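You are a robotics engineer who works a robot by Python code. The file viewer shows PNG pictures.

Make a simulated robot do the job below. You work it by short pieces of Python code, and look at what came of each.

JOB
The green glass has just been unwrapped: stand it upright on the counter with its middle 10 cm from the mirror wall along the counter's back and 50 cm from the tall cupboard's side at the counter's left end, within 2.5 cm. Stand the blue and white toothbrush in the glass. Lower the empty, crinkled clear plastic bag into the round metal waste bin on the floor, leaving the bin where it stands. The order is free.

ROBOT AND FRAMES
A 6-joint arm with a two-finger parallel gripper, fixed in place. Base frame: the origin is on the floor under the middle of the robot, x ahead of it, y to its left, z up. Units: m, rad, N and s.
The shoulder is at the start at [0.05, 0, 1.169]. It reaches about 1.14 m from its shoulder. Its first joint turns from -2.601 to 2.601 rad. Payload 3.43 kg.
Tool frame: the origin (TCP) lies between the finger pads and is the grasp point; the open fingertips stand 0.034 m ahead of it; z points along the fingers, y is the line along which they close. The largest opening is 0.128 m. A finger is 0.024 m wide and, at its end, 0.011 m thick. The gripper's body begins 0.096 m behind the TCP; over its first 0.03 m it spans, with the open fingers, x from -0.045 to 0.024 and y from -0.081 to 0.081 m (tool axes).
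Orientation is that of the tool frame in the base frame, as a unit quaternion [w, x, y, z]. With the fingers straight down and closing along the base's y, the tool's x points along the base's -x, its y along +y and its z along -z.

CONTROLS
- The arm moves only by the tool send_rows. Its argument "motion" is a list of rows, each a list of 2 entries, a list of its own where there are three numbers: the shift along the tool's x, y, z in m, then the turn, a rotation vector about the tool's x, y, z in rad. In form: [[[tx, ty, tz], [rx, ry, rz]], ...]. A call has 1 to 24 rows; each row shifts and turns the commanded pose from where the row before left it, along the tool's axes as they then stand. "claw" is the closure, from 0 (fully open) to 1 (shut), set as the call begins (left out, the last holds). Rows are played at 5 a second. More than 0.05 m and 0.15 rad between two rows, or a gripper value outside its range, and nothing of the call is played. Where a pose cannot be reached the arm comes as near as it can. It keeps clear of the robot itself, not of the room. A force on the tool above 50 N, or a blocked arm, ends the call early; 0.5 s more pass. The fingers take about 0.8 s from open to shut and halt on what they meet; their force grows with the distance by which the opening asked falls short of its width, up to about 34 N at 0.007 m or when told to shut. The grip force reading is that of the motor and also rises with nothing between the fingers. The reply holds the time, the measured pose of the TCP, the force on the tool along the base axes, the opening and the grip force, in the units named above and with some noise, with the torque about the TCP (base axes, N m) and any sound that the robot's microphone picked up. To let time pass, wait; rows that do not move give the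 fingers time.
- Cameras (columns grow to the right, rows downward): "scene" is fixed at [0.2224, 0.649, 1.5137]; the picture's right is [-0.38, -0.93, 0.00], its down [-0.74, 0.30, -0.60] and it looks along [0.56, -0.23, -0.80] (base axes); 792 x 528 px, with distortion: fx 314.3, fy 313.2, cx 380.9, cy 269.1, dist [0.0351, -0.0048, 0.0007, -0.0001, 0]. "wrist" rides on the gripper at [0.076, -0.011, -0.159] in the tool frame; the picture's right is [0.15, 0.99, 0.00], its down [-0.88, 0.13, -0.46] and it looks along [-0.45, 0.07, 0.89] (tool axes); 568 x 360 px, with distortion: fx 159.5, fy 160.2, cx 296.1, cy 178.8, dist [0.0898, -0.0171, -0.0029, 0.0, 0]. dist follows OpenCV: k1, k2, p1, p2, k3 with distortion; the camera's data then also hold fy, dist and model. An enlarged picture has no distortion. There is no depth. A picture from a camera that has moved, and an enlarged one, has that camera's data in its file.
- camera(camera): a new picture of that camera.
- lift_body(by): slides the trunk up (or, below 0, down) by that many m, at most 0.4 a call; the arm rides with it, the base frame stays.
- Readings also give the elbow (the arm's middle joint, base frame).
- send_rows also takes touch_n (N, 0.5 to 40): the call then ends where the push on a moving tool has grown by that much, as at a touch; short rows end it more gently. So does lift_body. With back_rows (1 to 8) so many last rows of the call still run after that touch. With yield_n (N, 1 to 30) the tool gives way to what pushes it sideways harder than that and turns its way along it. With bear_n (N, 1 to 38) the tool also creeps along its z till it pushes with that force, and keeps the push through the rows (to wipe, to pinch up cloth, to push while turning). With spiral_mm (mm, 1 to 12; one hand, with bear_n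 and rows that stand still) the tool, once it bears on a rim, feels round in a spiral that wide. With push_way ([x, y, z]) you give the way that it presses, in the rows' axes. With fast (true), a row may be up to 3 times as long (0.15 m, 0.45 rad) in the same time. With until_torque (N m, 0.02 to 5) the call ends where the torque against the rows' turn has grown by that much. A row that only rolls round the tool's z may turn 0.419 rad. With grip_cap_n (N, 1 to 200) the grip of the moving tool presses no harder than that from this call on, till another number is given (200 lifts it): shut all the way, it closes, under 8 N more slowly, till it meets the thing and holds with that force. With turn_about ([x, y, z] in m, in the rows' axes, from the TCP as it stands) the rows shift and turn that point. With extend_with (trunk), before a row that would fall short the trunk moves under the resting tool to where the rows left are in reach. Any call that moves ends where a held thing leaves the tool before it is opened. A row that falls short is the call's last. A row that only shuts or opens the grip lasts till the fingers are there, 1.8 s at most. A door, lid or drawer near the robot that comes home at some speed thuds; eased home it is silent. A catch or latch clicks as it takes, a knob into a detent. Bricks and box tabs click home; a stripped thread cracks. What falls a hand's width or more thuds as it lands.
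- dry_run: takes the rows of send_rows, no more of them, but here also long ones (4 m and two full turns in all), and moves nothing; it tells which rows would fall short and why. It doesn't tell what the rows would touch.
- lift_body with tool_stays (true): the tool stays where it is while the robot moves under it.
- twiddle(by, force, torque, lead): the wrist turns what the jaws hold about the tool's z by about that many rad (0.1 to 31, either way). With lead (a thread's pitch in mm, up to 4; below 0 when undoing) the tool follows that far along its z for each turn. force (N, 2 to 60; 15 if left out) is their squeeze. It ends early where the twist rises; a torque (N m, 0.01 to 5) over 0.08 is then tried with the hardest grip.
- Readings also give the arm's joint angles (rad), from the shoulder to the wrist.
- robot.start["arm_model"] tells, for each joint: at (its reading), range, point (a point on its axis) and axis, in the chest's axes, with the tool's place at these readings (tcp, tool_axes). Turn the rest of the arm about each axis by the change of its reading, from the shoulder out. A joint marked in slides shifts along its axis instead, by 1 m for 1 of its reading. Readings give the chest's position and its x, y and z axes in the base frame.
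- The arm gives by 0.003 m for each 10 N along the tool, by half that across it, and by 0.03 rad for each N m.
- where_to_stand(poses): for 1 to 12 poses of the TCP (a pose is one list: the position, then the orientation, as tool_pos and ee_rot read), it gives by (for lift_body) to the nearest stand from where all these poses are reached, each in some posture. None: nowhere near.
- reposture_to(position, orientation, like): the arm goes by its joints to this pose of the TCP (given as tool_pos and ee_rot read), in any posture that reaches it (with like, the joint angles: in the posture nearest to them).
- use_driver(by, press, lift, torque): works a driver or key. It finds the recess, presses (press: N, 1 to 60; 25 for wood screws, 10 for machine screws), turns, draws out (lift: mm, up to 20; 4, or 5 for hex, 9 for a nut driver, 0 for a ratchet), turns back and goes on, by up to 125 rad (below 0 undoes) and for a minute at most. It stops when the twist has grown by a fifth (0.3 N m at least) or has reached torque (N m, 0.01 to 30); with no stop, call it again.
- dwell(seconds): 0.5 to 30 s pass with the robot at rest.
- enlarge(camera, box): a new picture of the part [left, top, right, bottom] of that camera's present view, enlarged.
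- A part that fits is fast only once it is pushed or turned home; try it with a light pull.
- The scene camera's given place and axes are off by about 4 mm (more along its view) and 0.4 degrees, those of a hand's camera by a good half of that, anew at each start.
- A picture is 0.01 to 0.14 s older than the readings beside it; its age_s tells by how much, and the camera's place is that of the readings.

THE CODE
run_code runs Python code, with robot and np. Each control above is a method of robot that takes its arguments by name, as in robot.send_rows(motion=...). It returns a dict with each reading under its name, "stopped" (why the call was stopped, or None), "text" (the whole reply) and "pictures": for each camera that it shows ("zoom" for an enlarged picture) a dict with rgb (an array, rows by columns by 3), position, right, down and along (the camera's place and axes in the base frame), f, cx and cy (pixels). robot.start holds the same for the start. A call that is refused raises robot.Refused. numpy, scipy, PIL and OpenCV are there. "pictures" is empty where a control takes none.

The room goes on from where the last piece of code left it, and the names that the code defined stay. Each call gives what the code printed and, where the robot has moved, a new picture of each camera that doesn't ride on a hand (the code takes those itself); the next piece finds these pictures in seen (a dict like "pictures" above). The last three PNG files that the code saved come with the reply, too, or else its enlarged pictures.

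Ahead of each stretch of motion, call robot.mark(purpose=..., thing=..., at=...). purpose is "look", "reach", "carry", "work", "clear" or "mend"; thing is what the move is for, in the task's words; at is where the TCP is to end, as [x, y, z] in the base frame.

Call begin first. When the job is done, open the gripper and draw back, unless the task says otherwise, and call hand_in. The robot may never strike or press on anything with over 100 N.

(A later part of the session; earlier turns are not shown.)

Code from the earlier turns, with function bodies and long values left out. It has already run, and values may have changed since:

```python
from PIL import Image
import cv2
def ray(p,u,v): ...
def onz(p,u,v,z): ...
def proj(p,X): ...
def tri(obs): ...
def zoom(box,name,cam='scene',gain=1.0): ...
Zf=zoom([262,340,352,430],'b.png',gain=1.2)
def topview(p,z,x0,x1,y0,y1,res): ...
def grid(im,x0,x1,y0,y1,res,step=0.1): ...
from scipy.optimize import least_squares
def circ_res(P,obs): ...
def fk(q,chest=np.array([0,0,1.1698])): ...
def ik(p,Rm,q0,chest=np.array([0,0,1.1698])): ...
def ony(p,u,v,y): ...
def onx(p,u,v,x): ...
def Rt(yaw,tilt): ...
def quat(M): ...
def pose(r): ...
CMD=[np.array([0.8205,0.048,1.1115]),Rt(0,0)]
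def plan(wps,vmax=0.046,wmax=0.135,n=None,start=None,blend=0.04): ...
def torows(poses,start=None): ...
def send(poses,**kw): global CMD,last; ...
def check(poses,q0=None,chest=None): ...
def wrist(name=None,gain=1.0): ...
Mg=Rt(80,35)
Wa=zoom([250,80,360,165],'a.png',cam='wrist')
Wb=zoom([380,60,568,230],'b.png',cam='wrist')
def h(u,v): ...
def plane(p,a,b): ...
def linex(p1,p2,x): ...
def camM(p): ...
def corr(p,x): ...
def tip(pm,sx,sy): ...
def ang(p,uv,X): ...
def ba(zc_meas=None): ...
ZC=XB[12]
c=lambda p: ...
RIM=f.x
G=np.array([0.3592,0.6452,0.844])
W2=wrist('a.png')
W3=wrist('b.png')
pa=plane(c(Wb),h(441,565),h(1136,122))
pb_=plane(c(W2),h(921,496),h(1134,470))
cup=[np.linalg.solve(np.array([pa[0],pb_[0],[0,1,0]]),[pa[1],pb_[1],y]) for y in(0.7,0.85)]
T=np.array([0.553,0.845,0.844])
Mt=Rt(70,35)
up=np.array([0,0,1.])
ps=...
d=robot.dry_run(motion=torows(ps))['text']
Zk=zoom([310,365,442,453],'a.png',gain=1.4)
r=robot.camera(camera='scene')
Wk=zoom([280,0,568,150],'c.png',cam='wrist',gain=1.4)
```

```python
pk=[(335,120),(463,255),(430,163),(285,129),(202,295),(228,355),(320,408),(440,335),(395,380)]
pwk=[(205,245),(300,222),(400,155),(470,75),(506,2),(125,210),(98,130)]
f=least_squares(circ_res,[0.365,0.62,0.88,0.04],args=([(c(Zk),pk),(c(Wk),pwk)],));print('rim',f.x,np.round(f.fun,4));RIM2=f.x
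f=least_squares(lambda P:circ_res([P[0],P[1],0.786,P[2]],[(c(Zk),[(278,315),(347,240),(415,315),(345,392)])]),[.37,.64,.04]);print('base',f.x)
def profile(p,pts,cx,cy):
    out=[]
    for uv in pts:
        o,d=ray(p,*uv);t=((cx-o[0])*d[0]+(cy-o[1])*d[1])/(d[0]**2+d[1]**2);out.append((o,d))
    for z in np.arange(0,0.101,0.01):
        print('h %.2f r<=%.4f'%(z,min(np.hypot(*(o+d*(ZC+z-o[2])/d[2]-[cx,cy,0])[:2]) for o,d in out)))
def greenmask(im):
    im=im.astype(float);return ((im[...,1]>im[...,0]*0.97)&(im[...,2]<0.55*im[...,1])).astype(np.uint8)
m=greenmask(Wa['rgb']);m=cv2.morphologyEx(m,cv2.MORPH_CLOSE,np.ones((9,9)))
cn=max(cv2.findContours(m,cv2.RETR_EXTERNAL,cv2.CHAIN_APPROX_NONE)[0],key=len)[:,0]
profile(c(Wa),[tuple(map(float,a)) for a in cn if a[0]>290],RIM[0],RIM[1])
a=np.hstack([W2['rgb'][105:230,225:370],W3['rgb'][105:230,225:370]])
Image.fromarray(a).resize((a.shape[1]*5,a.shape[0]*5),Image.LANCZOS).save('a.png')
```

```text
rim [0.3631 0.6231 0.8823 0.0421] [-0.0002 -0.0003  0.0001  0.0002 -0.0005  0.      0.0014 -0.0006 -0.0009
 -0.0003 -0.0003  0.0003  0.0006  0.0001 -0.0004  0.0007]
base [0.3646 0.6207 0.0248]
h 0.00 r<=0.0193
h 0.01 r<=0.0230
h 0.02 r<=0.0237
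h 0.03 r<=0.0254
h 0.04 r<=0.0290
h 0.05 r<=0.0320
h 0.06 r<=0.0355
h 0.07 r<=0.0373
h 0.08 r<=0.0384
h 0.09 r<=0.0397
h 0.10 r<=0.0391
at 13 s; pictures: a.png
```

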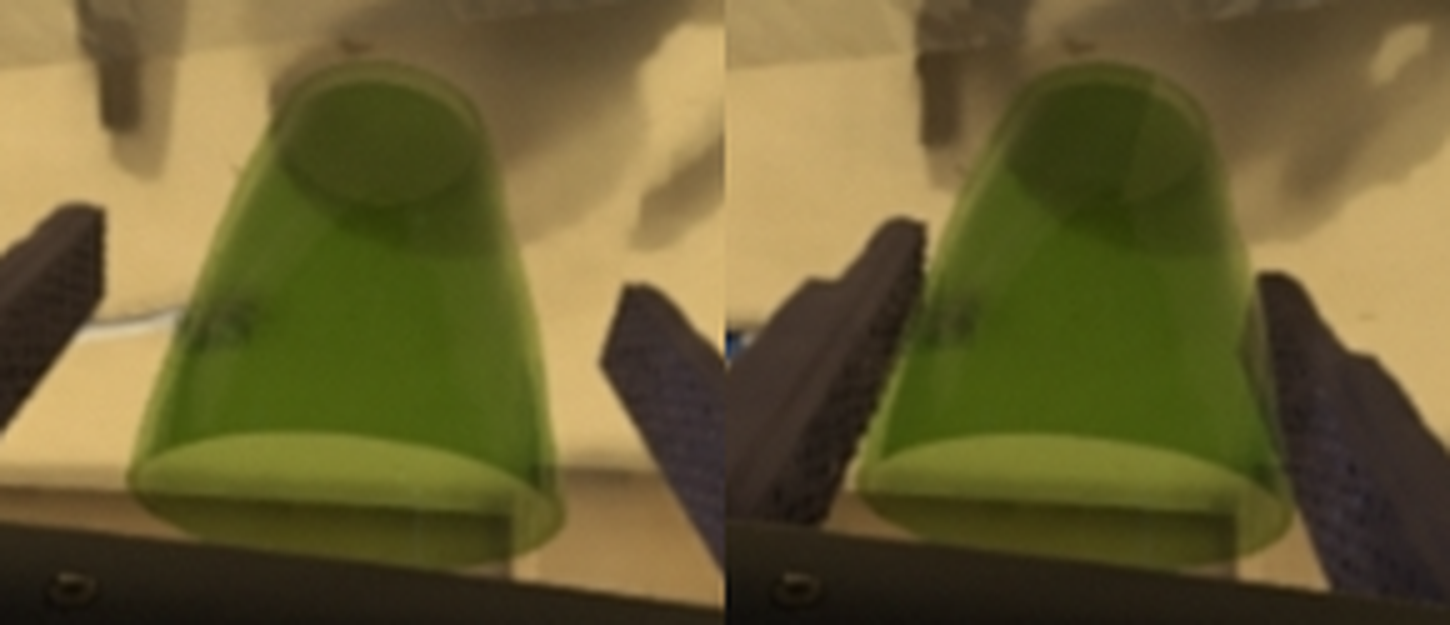

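```python
G=np.array([0.3634,0.6228,0.848]);Mg=Rt(85,55)
ps=plan([(np.array([0.422,0.705,0.95]),Rt(77,38)),(G+np.array([0,0,0.095]),Mg),(G,Mg)],vmax=0.03,wmax=0.1,blend=0.025);q=check(ps)
d=robot.dry_run(motion=torows(ps))['text'];print(d);assert 'every row' in d
robot.mark(purpose='mend',thing='green glass',at=G.tolist())
send(ps,claw=0,grip_cap_n=200)
W6=wrist('a.png')
Zl=zoom([310,365,442,453],'b.png',gain=1.4)
```

```text
[0.4303 0.7164 0.9129] [-1.03  1.49  0.    0.16  0.22 -0.9  -0.39] True 0.0 [0.3967 0.5774 1.1131]
[0.426  0.7105 0.9305] [-1.03  1.51  0.    0.14  0.24 -0.9  -0.4 ] True 0.0 [0.3923 0.5671 1.1275]
[0.4167 0.6975 0.9455] [-1.02  1.52  0.    0.12  0.28 -0.87 -0.44] True 0.0 [0.3839 0.5444 1.1352]
[0.4026 0.6778 0.9477] [-1.01  1.5   0.    0.09  0.37 -0.81 -0.54] True 0.0 [0.3729 0.5107 1.1258]
[0.387  0.656  0.9458] [-0.99  1.47  0.    0.05  0.49 -0.74 -0.68] True 0.0 [0.3616 0.4745 1.11  ]
[0.3725 0.6355 0.9423] [-0.97  1.43  0.    0.02  0.64 -0.68 -0.84] True 0.0 [0.3517 0.4418 1.0925]
[0.3645 0.6244 0.9282] [-0.96  1.38  0.    0.01  0.75 -0.64 -0.96] True 0.0 [0.3466 0.4245 1.0704]
[0.3634 0.6228 0.9031] [-0.96  1.33  0.    0.01  0.81 -0.6  -1.04] True 0.0 [0.3458 0.4221 1.0442]
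[0.3634 0.6228 0.8762] [-0.96  1.28  0.    0.02  0.87 -0.57 -1.1 ] True 0.0 [0.3458 0.4221 1.0173]
[0.3634 0.6228 0.8569] [-0.96  1.25  0.    0.02  0.91 -0.55 -1.15] True 0.0 [0.3458 0.4221 0.998 ]
[0.3634 0.6228 0.848 ] [-0.96  1.23  0.    0.03  0.93 -0.54 -1.18] True 0.0 [0.3458 0.4221 0.9891]
every row is in reach
clock: 16.1
tool_pos: [0.3641, 0.6234, 0.8458]
ee_rot: [0.341, -0.599, 0.654, 0.312]
contact_force: [-1.0, -0.6, 0.2]
wrist_torque: [-0.03, 0.0, 0.01]
gripper_width: 0.1282
grip_force: 0.0
joint angles: [-0.96, 1.232, 0.0, 0.026, 0.929, -0.536, -1.175]
elbow: [0.2899, 0.348, 1.02]
joints allow a turn about the tool's z of: [4.189, -1.745]
trunk travel left (down, up): [-0.644, 0.066]
chest position: [0.0002, 0.0002, 1.1698]
chest axes: [[1.0, 0.0, 0.0001], [0.0, 1.0, -0.0001], [-0.0001, 0.0001, 1.0]]
err [ 0.0007  0.0006 -0.0022] [ 0.0009 -0.0005 -0.0007] stopped None
at 16 s; pictures: scene, a.png, b.png
```

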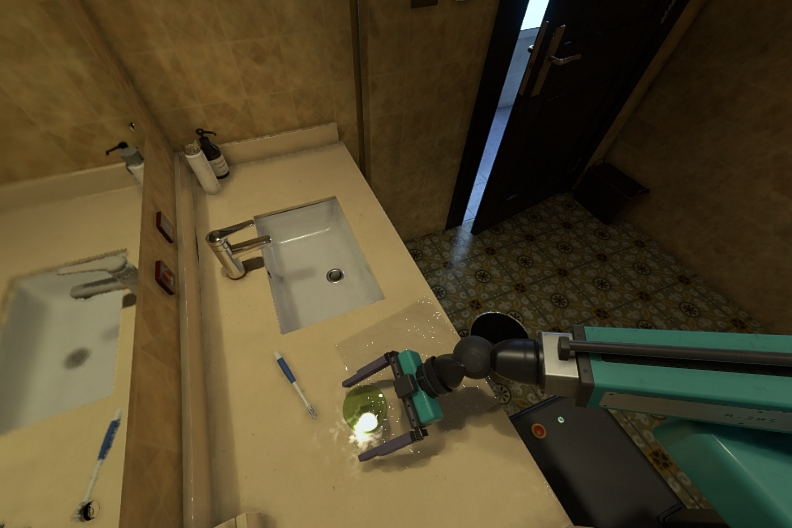

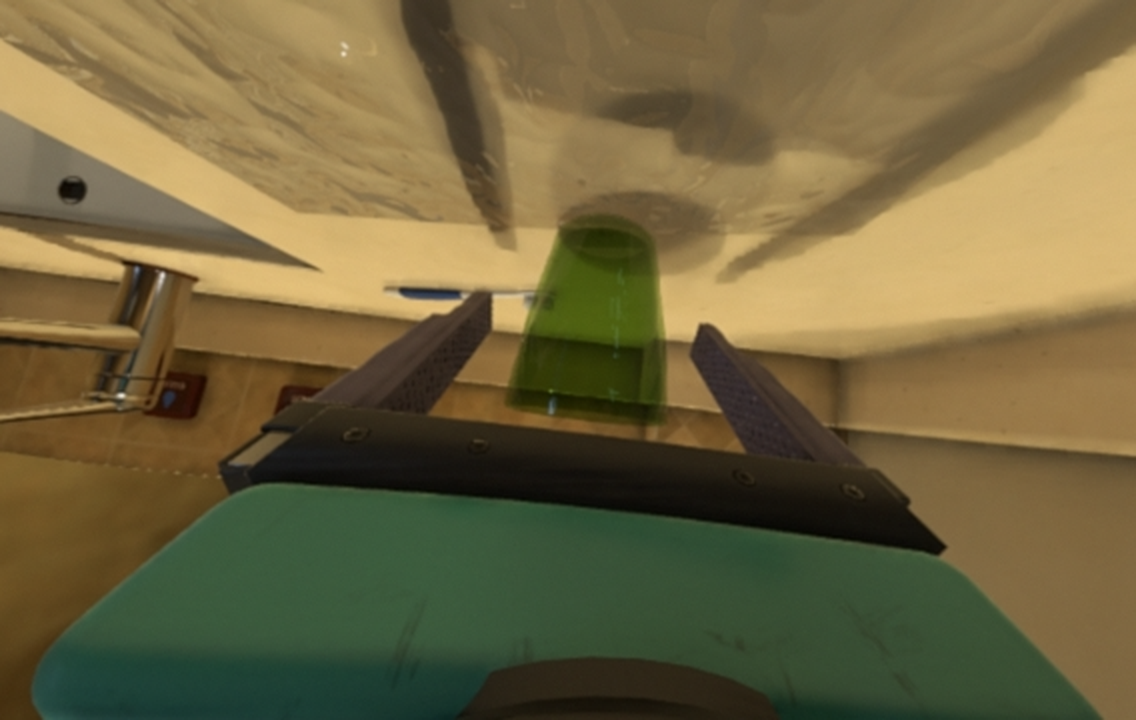

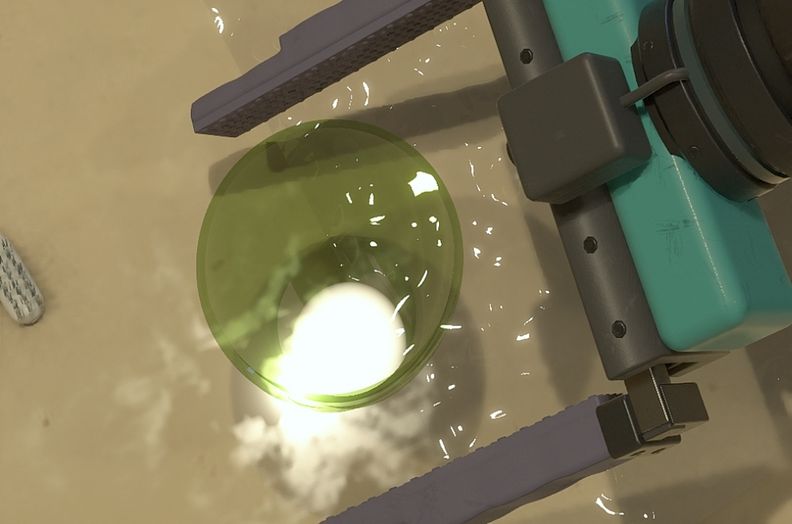

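```python
T=np.array([0.552,0.846,0.846]);Mt=Rt(72,55)
r=send([(G,Mg)],claw=1.0)
W7=wrist('a.png');rG=r
if 0.065<r['gripper_width']<0.086:
    robot.mark(purpose='carry',thing='green glass',at=T.tolist())
    r=send([(G+up*k,Mg) for k in(0.004,0.012,0.021,0.028,0.03)])
    W8=wrist('b.png')
    Zl=zoom([310,365,442,453],'c.png',gain=1.4)
```

```text
clock: 17.4
tool_pos: [0.3639, 0.6234, 0.8462]
ee_rot: [0.341, -0.599, 0.654, 0.312]
contact_force: [1.0, -0.1, 0.7]
mean force: [0.08, -0.05, 0.5]
wrist_torque: [-0.01, -0.02, -0.01]
gripper_width: 0.0801
grip_force: 33.9
joint angles: [-0.962, 1.232, 0.0, 0.026, 0.927, -0.532, -1.173]
elbow: [0.2928, 0.3449, 1.023]
joints allow a turn about the tool's z of: [4.189, -1.745]
trunk travel left (down, up): [-0.644, 0.066]
chest position: [0.0001, 0.0001, 1.1698]
chest axes: [[1.0, 0.0, 0.0001], [0.0, 1.0, 0.0], [-0.0001, 0.0, 1.0]]
err [ 0.0005  0.0006 -0.0018] [ 0.0009 -0.0005 -0.0007] stopped None
clock: 18.8
tool_pos: [0.364, 0.6226, 0.8782]
ee_rot: [0.34, -0.599, 0.653, 0.313]
contact_force: [0.7, 0.7, -2.3]
wrist_torque: [0.01, 0.0, -0.01]
gripper_width: 0.0801
grip_force: 33.7
joint angles: [-0.96, 1.288, 0.0, 0.017, 0.859, -0.571, -1.093]
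elbow: [0.2895, 0.3451, 1.0462]
joints allow a turn about the tool's z of: [4.014, -1.92]
trunk travel left (down, up): [-0.644, 0.066]
chest position: [0.0003, 0.0003, 1.1698]
chest axes: [[1.0, 0.0, 0.0], [0.0, 1.0, -0.0002], [0.0, 0.0002, 1.0]]
err [ 0.0006 -0.0002  0.0002] [0.0016 0.0013 0.0018] stopped None
at 19 s; pictures: scene, a.png, b.png, c.png
```

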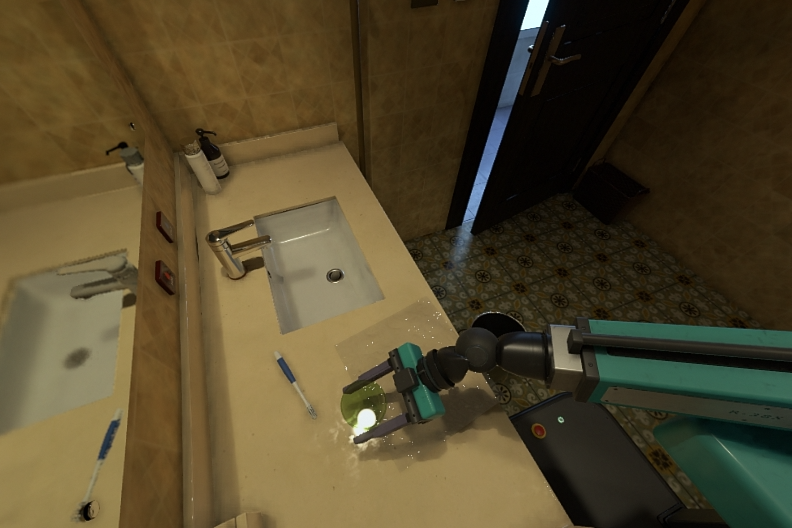

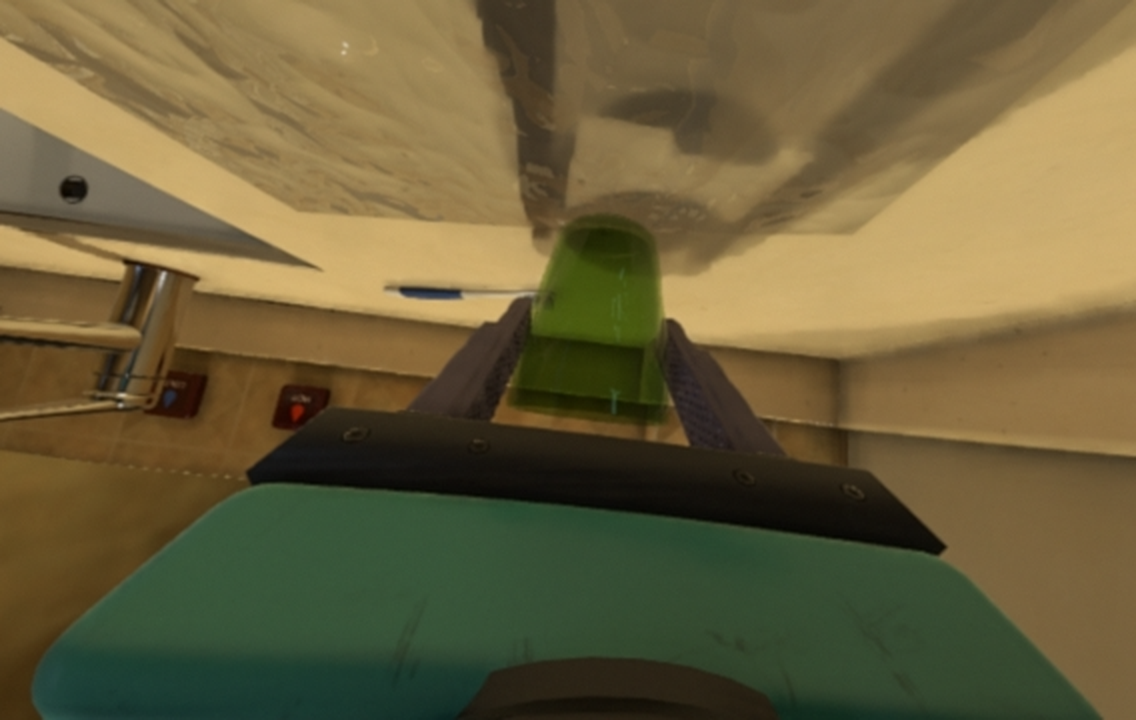

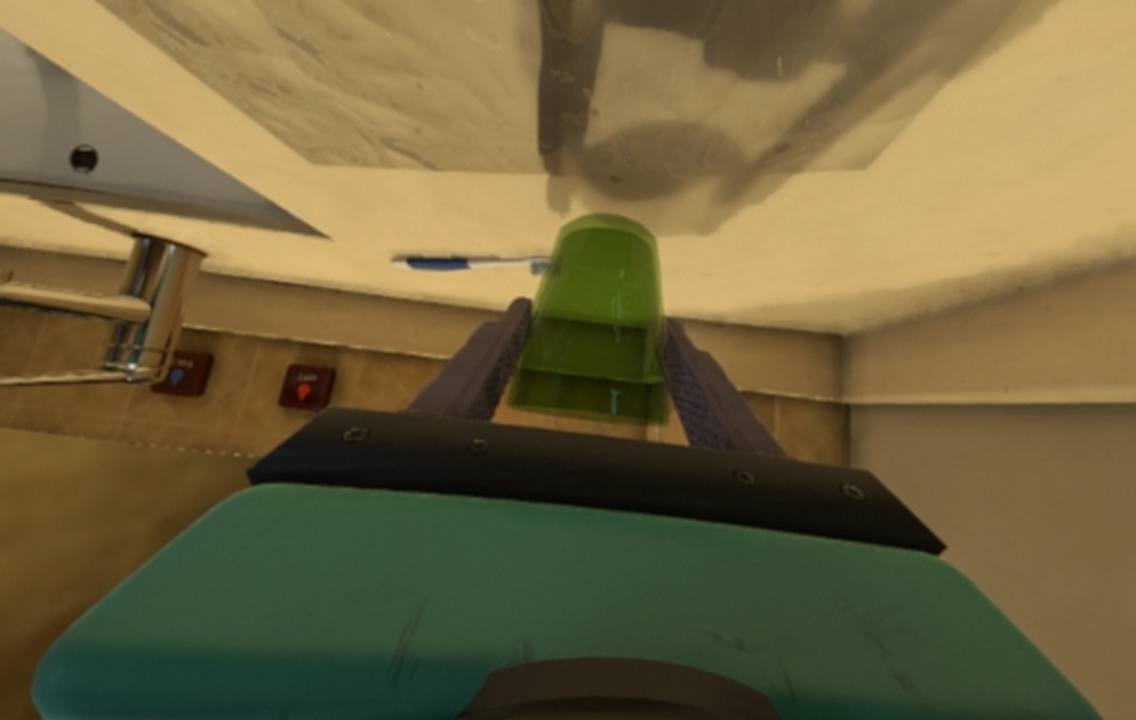

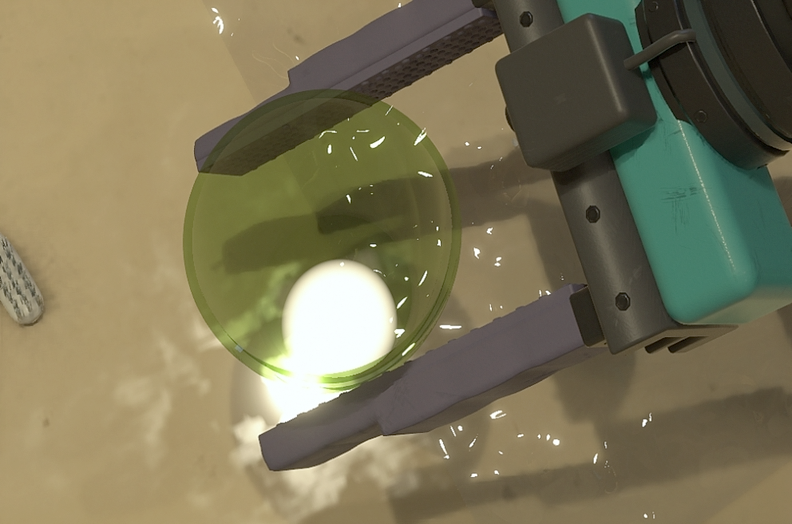

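```python
ps=plan([(G+0.042*up+np.array([0.02,0.024,0]),Rt(84,55)),(T+0.042*up-np.array([0.012,0.014,0]),Mt),(T+0.009*up,Mt)],vmax=0.028,blend=0.025);q=check(ps)
d=robot.dry_run(motion=torows(ps))['text'];print(d);assert 'every row' in d
r=send(ps)
W9=wrist('a.png')
if not r['stopped']:
    r=send([(T+up*k,Mt) for k in(0.006,0.003,0.001,-0.001,-0.003,-0.005)],touch_n=2.5)
W10=wrist('b.png')
Zt=zoom([190,300,340,400],'c.png',gain=1.3)
```

```text
[0.3685 0.6289 0.8811] [-0.96  1.3   0.    0.02  0.85 -0.57 -1.08] True 0.0 [0.3501 0.4283 1.0222]
[0.3799 0.6425 0.8862] [-0.96  1.31  0.    0.04  0.82 -0.58 -1.04] True 0.0 [0.3592 0.4421 1.0273]
[0.3961 0.6619 0.8896] [-0.96  1.33  0.    0.06  0.79 -0.57 -0.99] True 0.0 [0.3716 0.4619 1.0307]
[0.4129 0.6816 0.8896] [-0.97  1.34  0.    0.08  0.75 -0.56 -0.95] True 0.0 [0.3839 0.4822 1.0307]
[0.4296 0.7014 0.8894] [-0.97  1.35  0.    0.11  0.72 -0.55 -0.9 ] True 0.0 [0.3962 0.5027 1.0305]
[0.4464 0.7213 0.8892] [-0.97  1.35  0.    0.13  0.69 -0.54 -0.86] True 0.0 [0.4085 0.5233 1.0303]
[0.4631 0.7411 0.889 ] [-0.97  1.36  0.    0.15  0.65 -0.53 -0.81] True 0.0 [0.4208 0.544  1.0301]
[0.4798 0.7609 0.8888] [-0.97  1.37  0.    0.18  0.62 -0.52 -0.77] True 0.0 [0.4332 0.5648 1.0299]
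[0.4966 0.7807 0.8886] [-0.98  1.37  0.    0.2   0.58 -0.52 -0.72] True 0.0 [0.4455 0.5857 1.0297]
[0.5133 0.8005 0.8883] [-0.98  1.38  0.    0.22  0.55 -0.51 -0.67] True 0.0 [0.4579 0.6067 1.0294]
[0.5296 0.8197 0.8869] [-0.98  1.38  0.    0.25  0.51 -0.5  -0.63] True 0.0 [0.4701 0.6272 1.028 ]
[0.5425 0.8348 0.8764] [-0.98  1.38  0.    0.27  0.5  -0.49 -0.61] True 0.0 [0.4806 0.643  1.0175]
[0.5493 0.8428 0.8625] [-0.98  1.36  0.    0.28  0.51 -0.47 -0.63] True 0.0 [0.487  0.6512 1.0036]
[0.552 0.846 0.855] [-0.98  1.35  0.    0.29  0.52 -0.47 -0.64] True 0.0 [0.4897 0.6544 0.9961]
every row is in reach
clock: 21.9
tool_pos: [0.5507, 0.8455, 0.8544]
ee_rot: [0.373, -0.521, 0.719, 0.269]
contact_force: [-0.3, 0.0, -0.7]
wrist_torque: [-0.01, 0.0, 0.0]
gripper_width: 0.0801
grip_force: 34.2
joint angles: [-0.979, 1.356, 0.0, 0.286, 0.513, -0.469, -0.627]
elbow: [0.4319, 0.5712, 1.0179]
joints allow a turn about the tool's z of: [3.665, -2.269]
trunk travel left (down, up): [-0.644, 0.066]
chest position: [0.0003, 0.0004, 1.1698]
chest axes: [[1.0, 0.0, -0.0001], [0.0, 1.0, -0.0002], [0.0001, 0.0002, 1.0]]
err [-0.0013 -0.0005 -0.0006] [-0.0045 -0.0005 -0.0035] stopped None
clock: 23.4
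tool_pos: [0.5507, 0.8464, 0.8468]
ee_rot: [0.374, -0.522, 0.718, 0.27]
contact_force: [0.0, 0.3, 0.6]
wrist_torque: [0.02, -0.01, 0.0]
gripper_width: 0.0801
grip_force: 33.6
joint angles: [-0.981, 1.346, 0.0, 0.29, 0.522, -0.461, -0.637]
elbow: [0.4343, 0.5728, 1.0132]
joints allow a turn about the tool's z of: [3.665, -2.269]
trunk travel left (down, up): [-0.644, 0.066]
chest position: [0.0001, 0.0001, 1.1697]
chest axes: [[1.0, 0.0, 0.0001], [0.0, 1.0, 0.0], [-0.0001, 0.0, 1.0]]
stopped in row 5: the force on the tool changed by as much as was asked; the commanded pose now lies on the row's line, as far along as the tool got
err [-0.0013  0.0004  0.0058] [-0.0022 -0.0021 -0.0008] stopped stopped in row 5: the force on the tool changed by as much as was asked; the commanded pose now lies on the row's line, as far along as the tool got
at 23 s; pictures: scene, a.png, b.png, c.png
```

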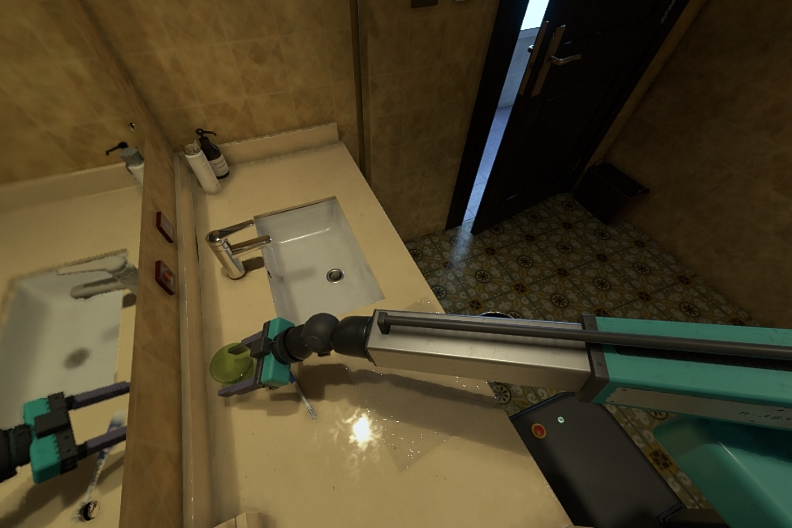

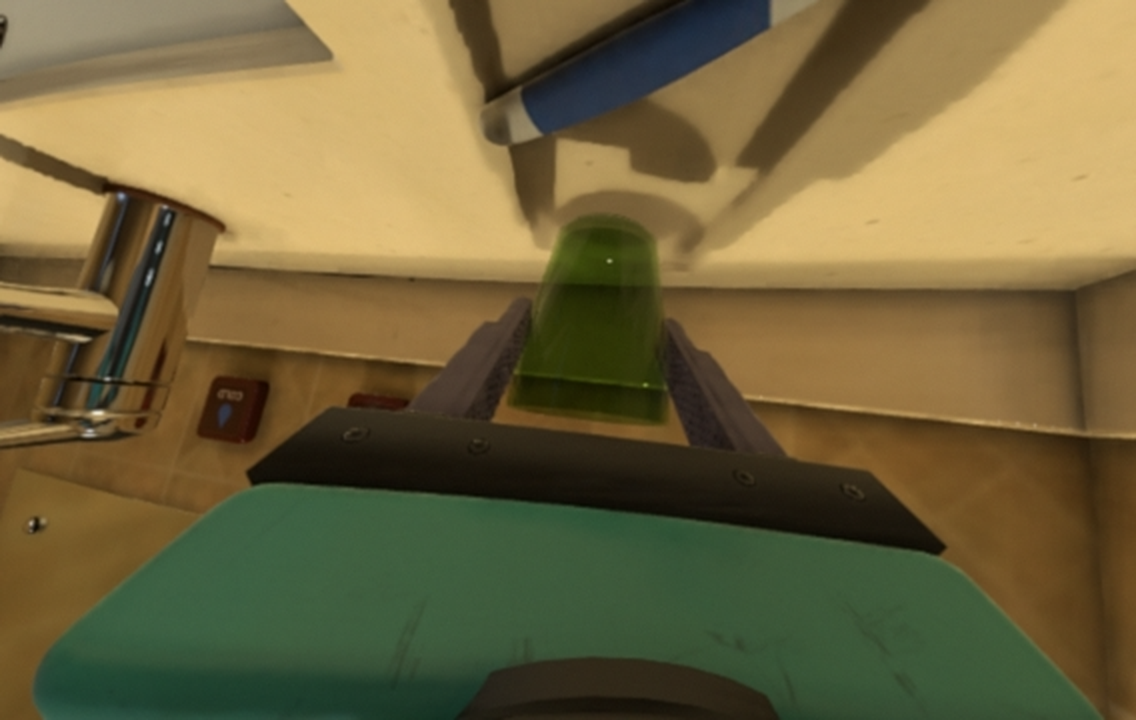

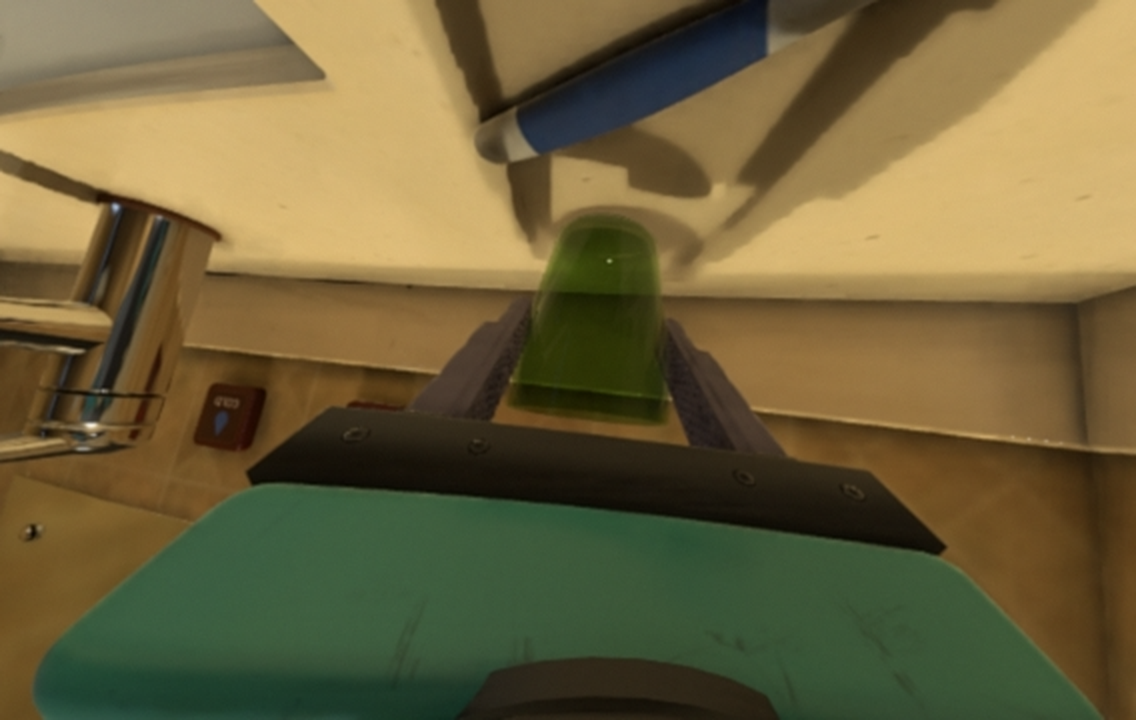

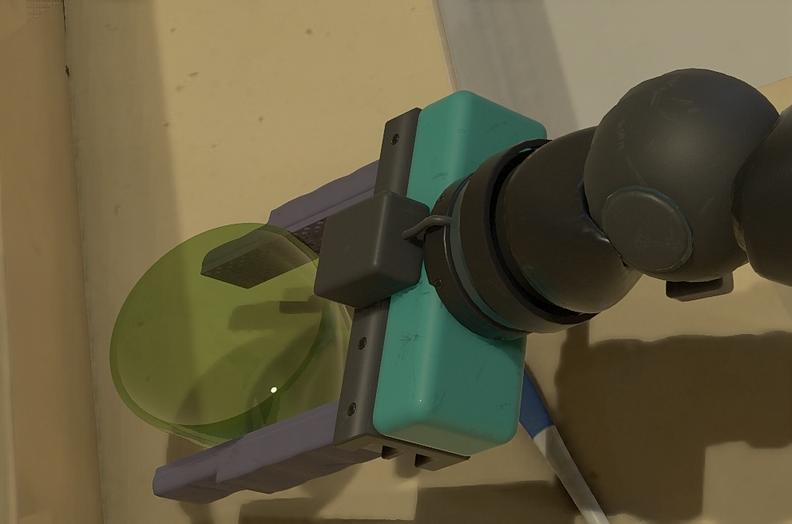

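```python
GL=np.array([0.5507,0.8462])
CMD[1]=Mt
E=np.array([0.5884,0.775,0.789]);H=np.array([0.4048,0.7249,0.789]);dv=(E-H)/np.linalg.norm(E-H);yb=np.degrees(np.arctan2(dv[1],dv[0]))
Mb=Rt(yb,28)
tipb=E-0.098*dv;tipb[2]=ZC+0.0012+0.012*np.sin(np.radians(28))
B=tipb-0.034*Mb[:,2];print(yb,B)
P1=CMD[0]-0.11*Mt[:,2]
ps=[(CMD[0].copy(),Mt)]+plan([(P1,Mt)],vmax=0.035)
ps2=plan([(B+0.035*up,Mb)],start=[P1,Mt]);q=check(ps+ps2)
robot.mark(purpose='clear',thing='green glass',at=P1.tolist())
r=send(ps,claw=0.05)
assert not r['stopped']
W11=wrist('a.png')
robot.mark(purpose='reach',thing='blue and white toothbrush',at=B.tolist())
r=send(ps2,claw=0.7)
W12=wrist('b.png');r12=r
Zu=zoom([200,320,350,430],'c.png',gain=1.3)
```

```text
15.263040143559376 [0.4785 0.745  0.8192]
[0.5507 0.8464 0.8468] [-0.98  1.34  0.    0.29  0.53 -0.46 -0.64] True 0.0 [0.4884 0.6548 0.9879]
[0.5485 0.8395 0.8519] [-0.98  1.35  0.    0.28  0.53 -0.46 -0.64] True 0.0 [0.4862 0.6479 0.993 ]
[0.5436 0.8245 0.863 ] [-0.97  1.36  0.    0.26  0.53 -0.47 -0.64] True 0.0 [0.4813 0.6328 1.0041]
[0.5368 0.8036 0.8783] [-0.96  1.37  0.    0.24  0.53 -0.49 -0.64] True 0.0 [0.4745 0.6119 1.0194]
[0.53   0.7827 0.8937] [-0.96  1.39  0.    0.22  0.52 -0.51 -0.64] True 0.0 [0.4677 0.591  1.0348]
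[0.5251 0.7676 0.9048] [-0.95  1.4   0.    0.2   0.52 -0.52 -0.64] True 0.0 [0.4628 0.576  1.0459]
[0.5229 0.7607 0.9099] [-0.95  1.4   0.    0.19  0.52 -0.53 -0.64] True 0.0 [0.4606 0.5691 1.051 ]
[0.5212 0.7601 0.9079] [-0.96  1.4   0.    0.19  0.45 -0.52 -0.55] True 0.0 [0.4541 0.5725 1.0521]
[0.5177 0.7589 0.9035] [-0.98  1.41  0.    0.19  0.29 -0.53 -0.34] True 0.0 [0.4407 0.5808 1.0547]
[0.5129 0.7572 0.8974] [-1.01  1.41  0.    0.19  0.09 -0.56 -0.06] True 0.0 [0.4237 0.5937 1.0582]
[0.508  0.7554 0.8912] [-1.04  1.42  0.    0.19 -0.08 -0.61  0.18] True 0.0 [0.4087 0.6083 1.0615]
[0.5031 0.7537 0.8851] [-1.06  1.42  0.    0.2  -0.2  -0.69  0.38] True 0.0 [0.3958 0.6241 1.0646]
[0.4982 0.752  0.879 ] [-1.09  1.43  0.    0.21 -0.29 -0.78  0.54] True 0.0 [0.3853 0.641  1.0673]
[0.4933 0.7503 0.8729] [-1.11  1.44  0.    0.22 -0.34 -0.87  0.68] True 0.0 [0.3771 0.6586 1.0694]
[0.4885 0.7485 0.8668] [-1.13  1.44  0.    0.24 -0.38 -0.96  0.8 ] True 0.0 [0.3713 0.6769 1.0709]
[0.4836 0.7468 0.8607] [-1.14  1.44  0.    0.25 -0.4  -1.06  0.9 ] True 0.0 [0.368  0.6953 1.0716]
[0.4801 0.7456 0.8563] [-1.15  1.44  0.    0.26 -0.41 -1.12  0.97] True 0.0 [0.3671 0.7086 1.0716]
[0.4785 0.745  0.8542] [-1.15  1.45  0.    0.27 -0.41 -1.15  1.  ] True 0.0 [0.367  0.7146 1.0714]
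clock: 25.9
tool_pos: [0.5239, 0.7617, 0.9091]
ee_rot: [0.374, -0.522, 0.718, 0.27]
contact_force: [0.0, 0.4, 0.6]
wrist_torque: [0.03, -0.03, 0.02]
gripper_width: 0.1218
grip_force: 0.0
joint angles: [-0.946, 1.405, 0.0, 0.192, 0.517, -0.527, -0.641]
elbow: [0.4025, 0.4919, 1.0664]
joints allow a turn about the tool's z of: [3.665, -2.269]
trunk travel left (down, up): [-0.644, 0.066]
chest position: [0.0002, 0.0002, 1.1698]
chest axes: [[1.0, 0.0, 0.0001], [0.0, 1.0, -0.0001], [-0.0001, 0.0001, 1.0]]
err [ 0.001   0.001  -0.0008] [-0.0022 -0.0021 -0.0008] stopped None
clock: 28.4
tool_pos: [0.4791, 0.7438, 0.8553]
ee_rot: [0.244, -0.129, 0.961, 0.031]
contact_force: [0.4, -0.5, -0.5]
wrist_torque: [0.03, -0.01, 0.0]
gripper_width: 0.0383
grip_force: 0.1
joint angles: [-1.154, 1.447, 0.0, 0.269, -0.417, -1.154, 1.0]
elbow: [0.3272, 0.6222, 1.0835]
joints allow a turn about the tool's z of: [1.92, -4.014]
trunk travel left (down, up): [-0.644, 0.066]
chest position: [0.0001, 0.0003, 1.1698]
chest axes: [[1.0, 0.0, 0.0002], [0.0, 1.0, -0.0001], [-0.0002, 0.0001, 1.0]]
err [ 0.0006 -0.0012  0.0011] [-0.0011 -0.0088 -0.0004] stopped None
at 28 s; pictures: scene, a.png, b.png, c.png
```

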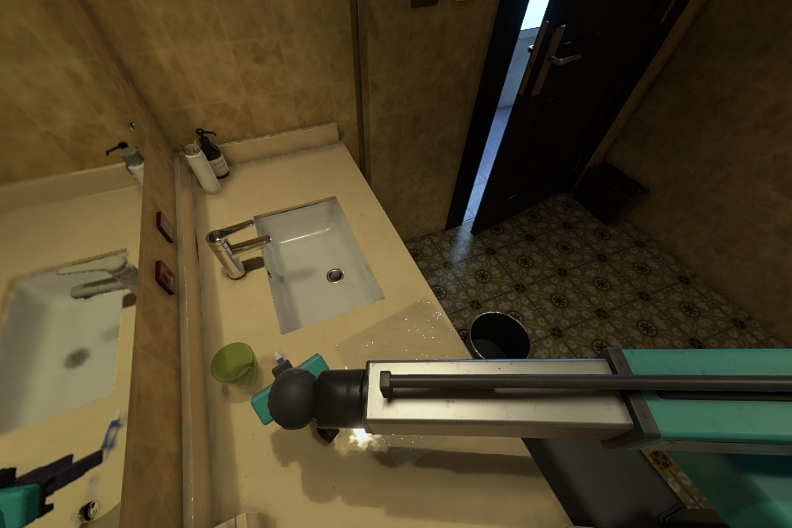

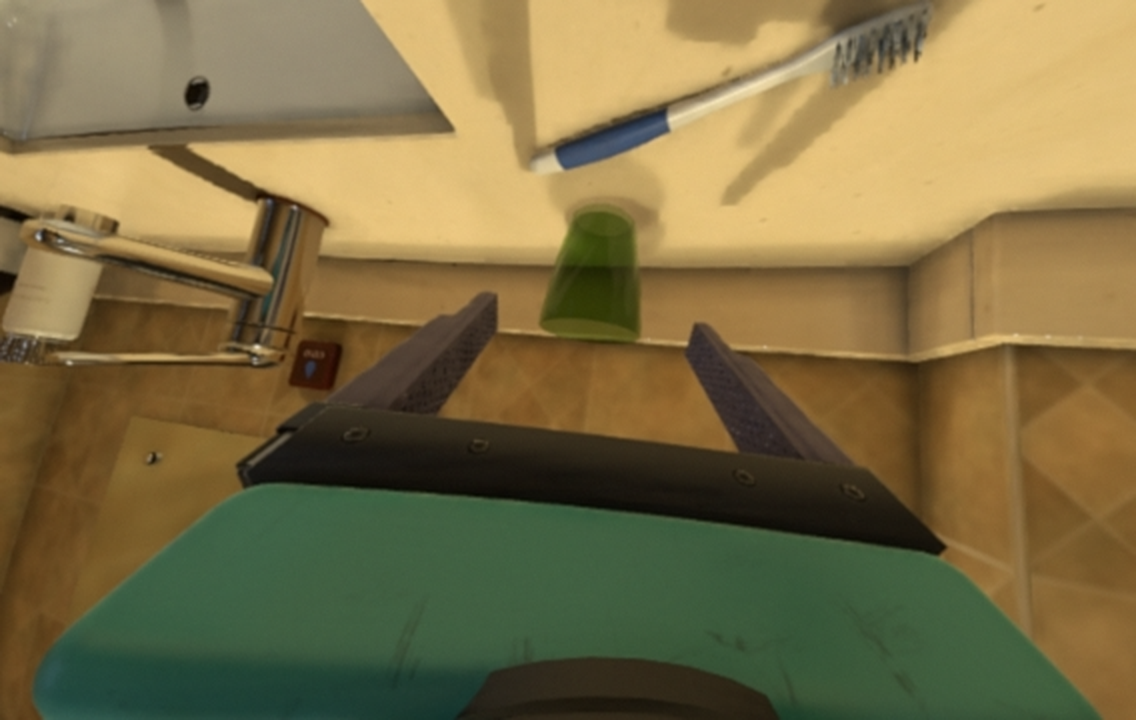

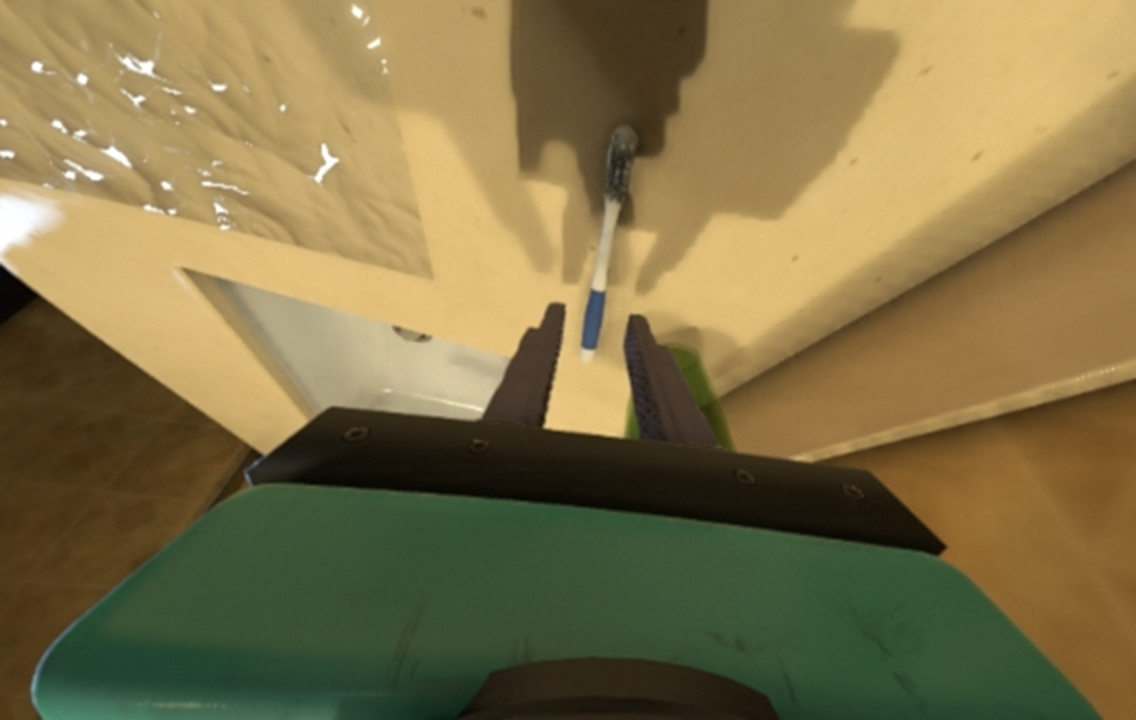

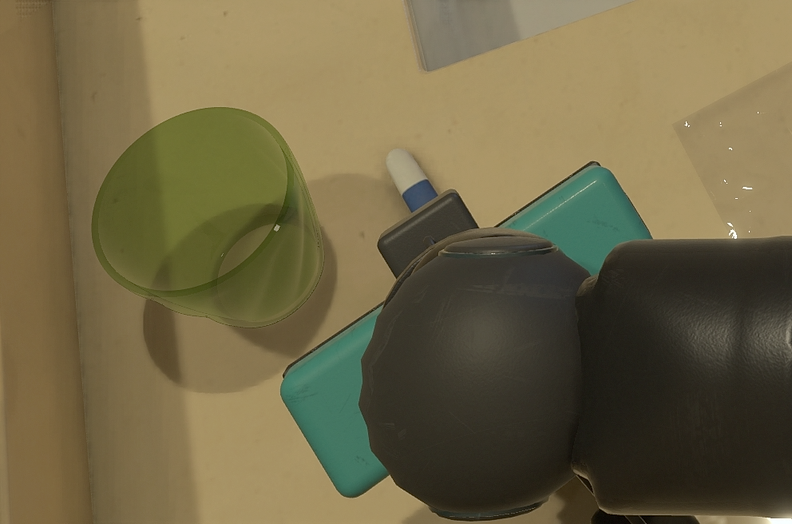

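```python
print(tri([(c(W12),*h(598,290)),(c(W11),*h(668,119)),(c(Zf),318,246)]))
f=least_squares(lambda P:circ_res([P[0],P[1],0.882,P[2]],[(c(Zu),[(92,225),(220,107),(130,145),(280,133),(110,275),(160,297),(297,185)])]),[.55,.84,.04]);print('rim',f.x,f.fun)
ps=[(B+up*k,Mb) for k in(0.025,0.015,0.008,0.004,0.002,0.0005,-0.001,-0.0025,-0.004,-0.0032)]
r=send(ps,touch_n=2.5,back_rows=1)
CMD[0][:2]=B[:2];CMD[1]=Mb
W13=wrist('a.png')
```

```text
(array([0.4978, 0.7502, 0.7887]), [0.0009332249900716191, 0.0007509246679789615, 0.00020961526450045972])
rim [0.551  0.8432 0.0426] [ 0.0001 -0.0004  0.0005 -0.0005 -0.0001 -0.0003  0.0007]
clock: 31.3
tool_pos: [0.48, 0.7456, 0.8195]
ee_rot: [0.244, -0.13, 0.961, 0.032]
contact_force: [0.0, -0.1, 0.0]
wrist_torque: [0.01, 0.02, 0.01]
gripper_width: 0.0389
grip_force: 0.1
joint angles: [-1.154, 1.401, 0.0, 0.272, -0.424, -1.112, 1.019]
elbow: [0.3272, 0.6218, 1.0517]
joints allow a turn about the tool's z of: [1.92, -4.014]
trunk travel left (down, up): [-0.644, 0.066]
chest position: [0.0001, 0.0001, 1.1697]
chest axes: [[1.0, 0.0, 0.0002], [0.0, 1.0, 0.0], [-0.0002, 0.0, 1.0]]
stopped in row 10: the force on the tool changed by as much as was asked; the commanded pose now lies on the row's line, as far along as the tool got
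err [0.0015 0.0006 0.0035] [ 0.0003 -0.0086  0.002 ] stopped stopped in row 10: the force on the tool changed by as much as was asked; the commanded pose now lies on the row's line, as far along as the tool got
at 31 s; pictures: scene, a.png
```

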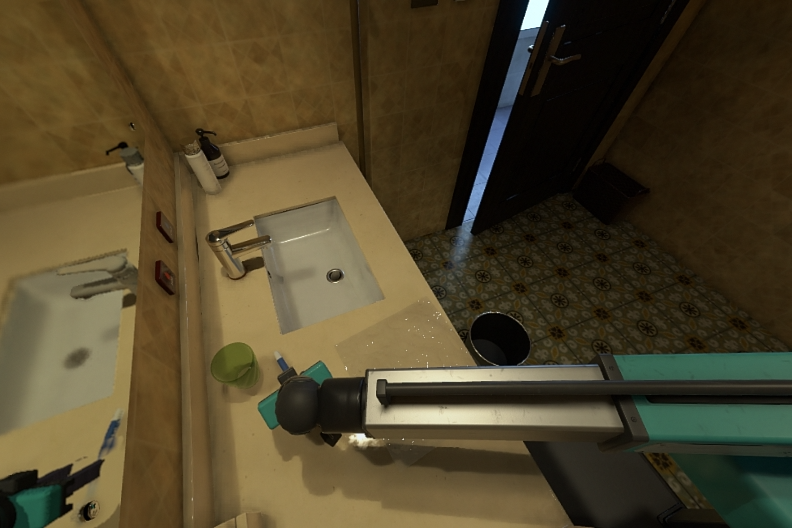

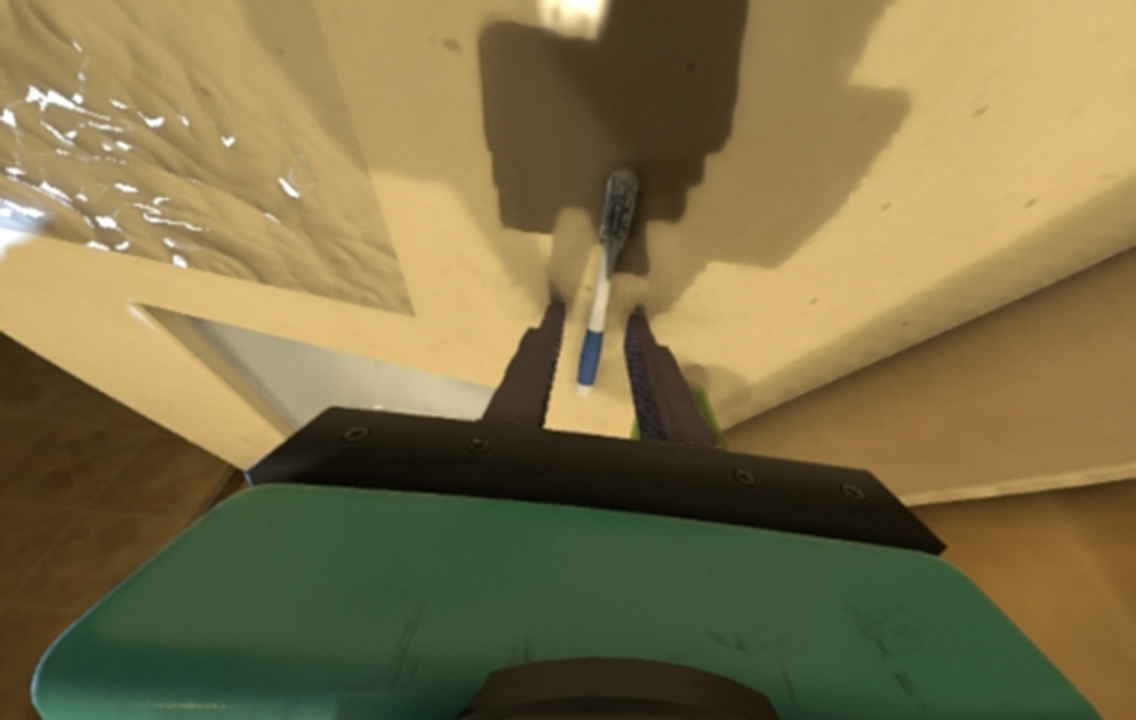

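```python
B=CMD[0].copy()
r=send([(B,Mb)],claw=1.0);rB=r
W14=wrist('a.png')
pB,MB=pose(r)
Et=MB.T@(E-pB);Ht=MB.T@(np.array([0.4048,0.7249,0.786])-pB);Et[1]=0;Ht[1]=0;print(Et,Ht)
Mp=Rt(100-180,-48)
ha=np.array([np.cos(np.radians(100)),np.sin(np.radians(100)),0])
Ef=np.array([0.551,0.845,0.789])-0.011*ha
Pf=Ef-Mp@Et;print(Pf,Pf+Mp@Ht)
if 0.004<r['gripper_width']<0.018:
    robot.mark(purpose='carry',thing='blue and white toothbrush',at=Pf.tolist())
    r=send([(B+up*k,Mb) for k in(0.006,0.018,0.032,0.04)])
    W15=wrist('b.png');r15=r
```

```text
clock: 32.1
tool_pos: [0.4801, 0.7455, 0.8195]
ee_rot: [0.239, -0.129, 0.962, 0.034]
contact_force: [1.0, -0.9, 0.6]
mean force: [0.24, -0.46, 0.27]
wrist_torque: [0.01, 0.03, 0.0]
gripper_width: 0.0097
grip_force: 33.8
joint angles: [-1.15, 1.401, 0.0, 0.272, -0.415, -1.11, 1.014]
elbow: [0.3305, 0.6212, 1.0526]
joints allow a turn about the tool's z of: [1.92, -4.014]
trunk travel left (down, up): [-0.644, 0.066]
chest position: [0.0001, 0.0002, 1.1698]
chest axes: [[1.0, 0.0, 0.0001], [0.0, 1.0, -0.0001], [-0.0001, 0.0001, 1.0]]
err [0.0016 0.0005 0.    ] [0.0033 0.0021 0.0011] stopped None
[-0.0849  0.      0.0795] [ 0.0847  0.     -0.007 ]
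[0.5533 0.8319 0.9053] [0.5444 0.8826 0.9729]
clock: 33.3
tool_pos: [0.4796, 0.7443, 0.8586]
ee_rot: [0.239, -0.129, 0.962, 0.034]
contact_force: [-0.1, -0.1, -0.4]
wrist_torque: [-0.03, 0.05, 0.0]
gripper_width: 0.0097
grip_force: 33.8
joint angles: [-1.15, 1.452, 0.0, 0.267, -0.405, -1.157, 0.991]
elbow: [0.3275, 0.6208, 1.0881]
joints allow a turn about the tool's z of: [1.92, -4.014]
trunk travel left (down, up): [-0.644, 0.066]
chest position: [0.0001, 0.0001, 1.1698]
chest axes: [[1.0, 0.0, 0.0001], [0.0, 1.0, 0.0], [-0.0001, 0.0, 1.0]]
err [ 0.0011 -0.0007 -0.0009] [0.0033 0.0021 0.0011] stopped None
at 33 s; pictures: scene, a.png, b.png
```

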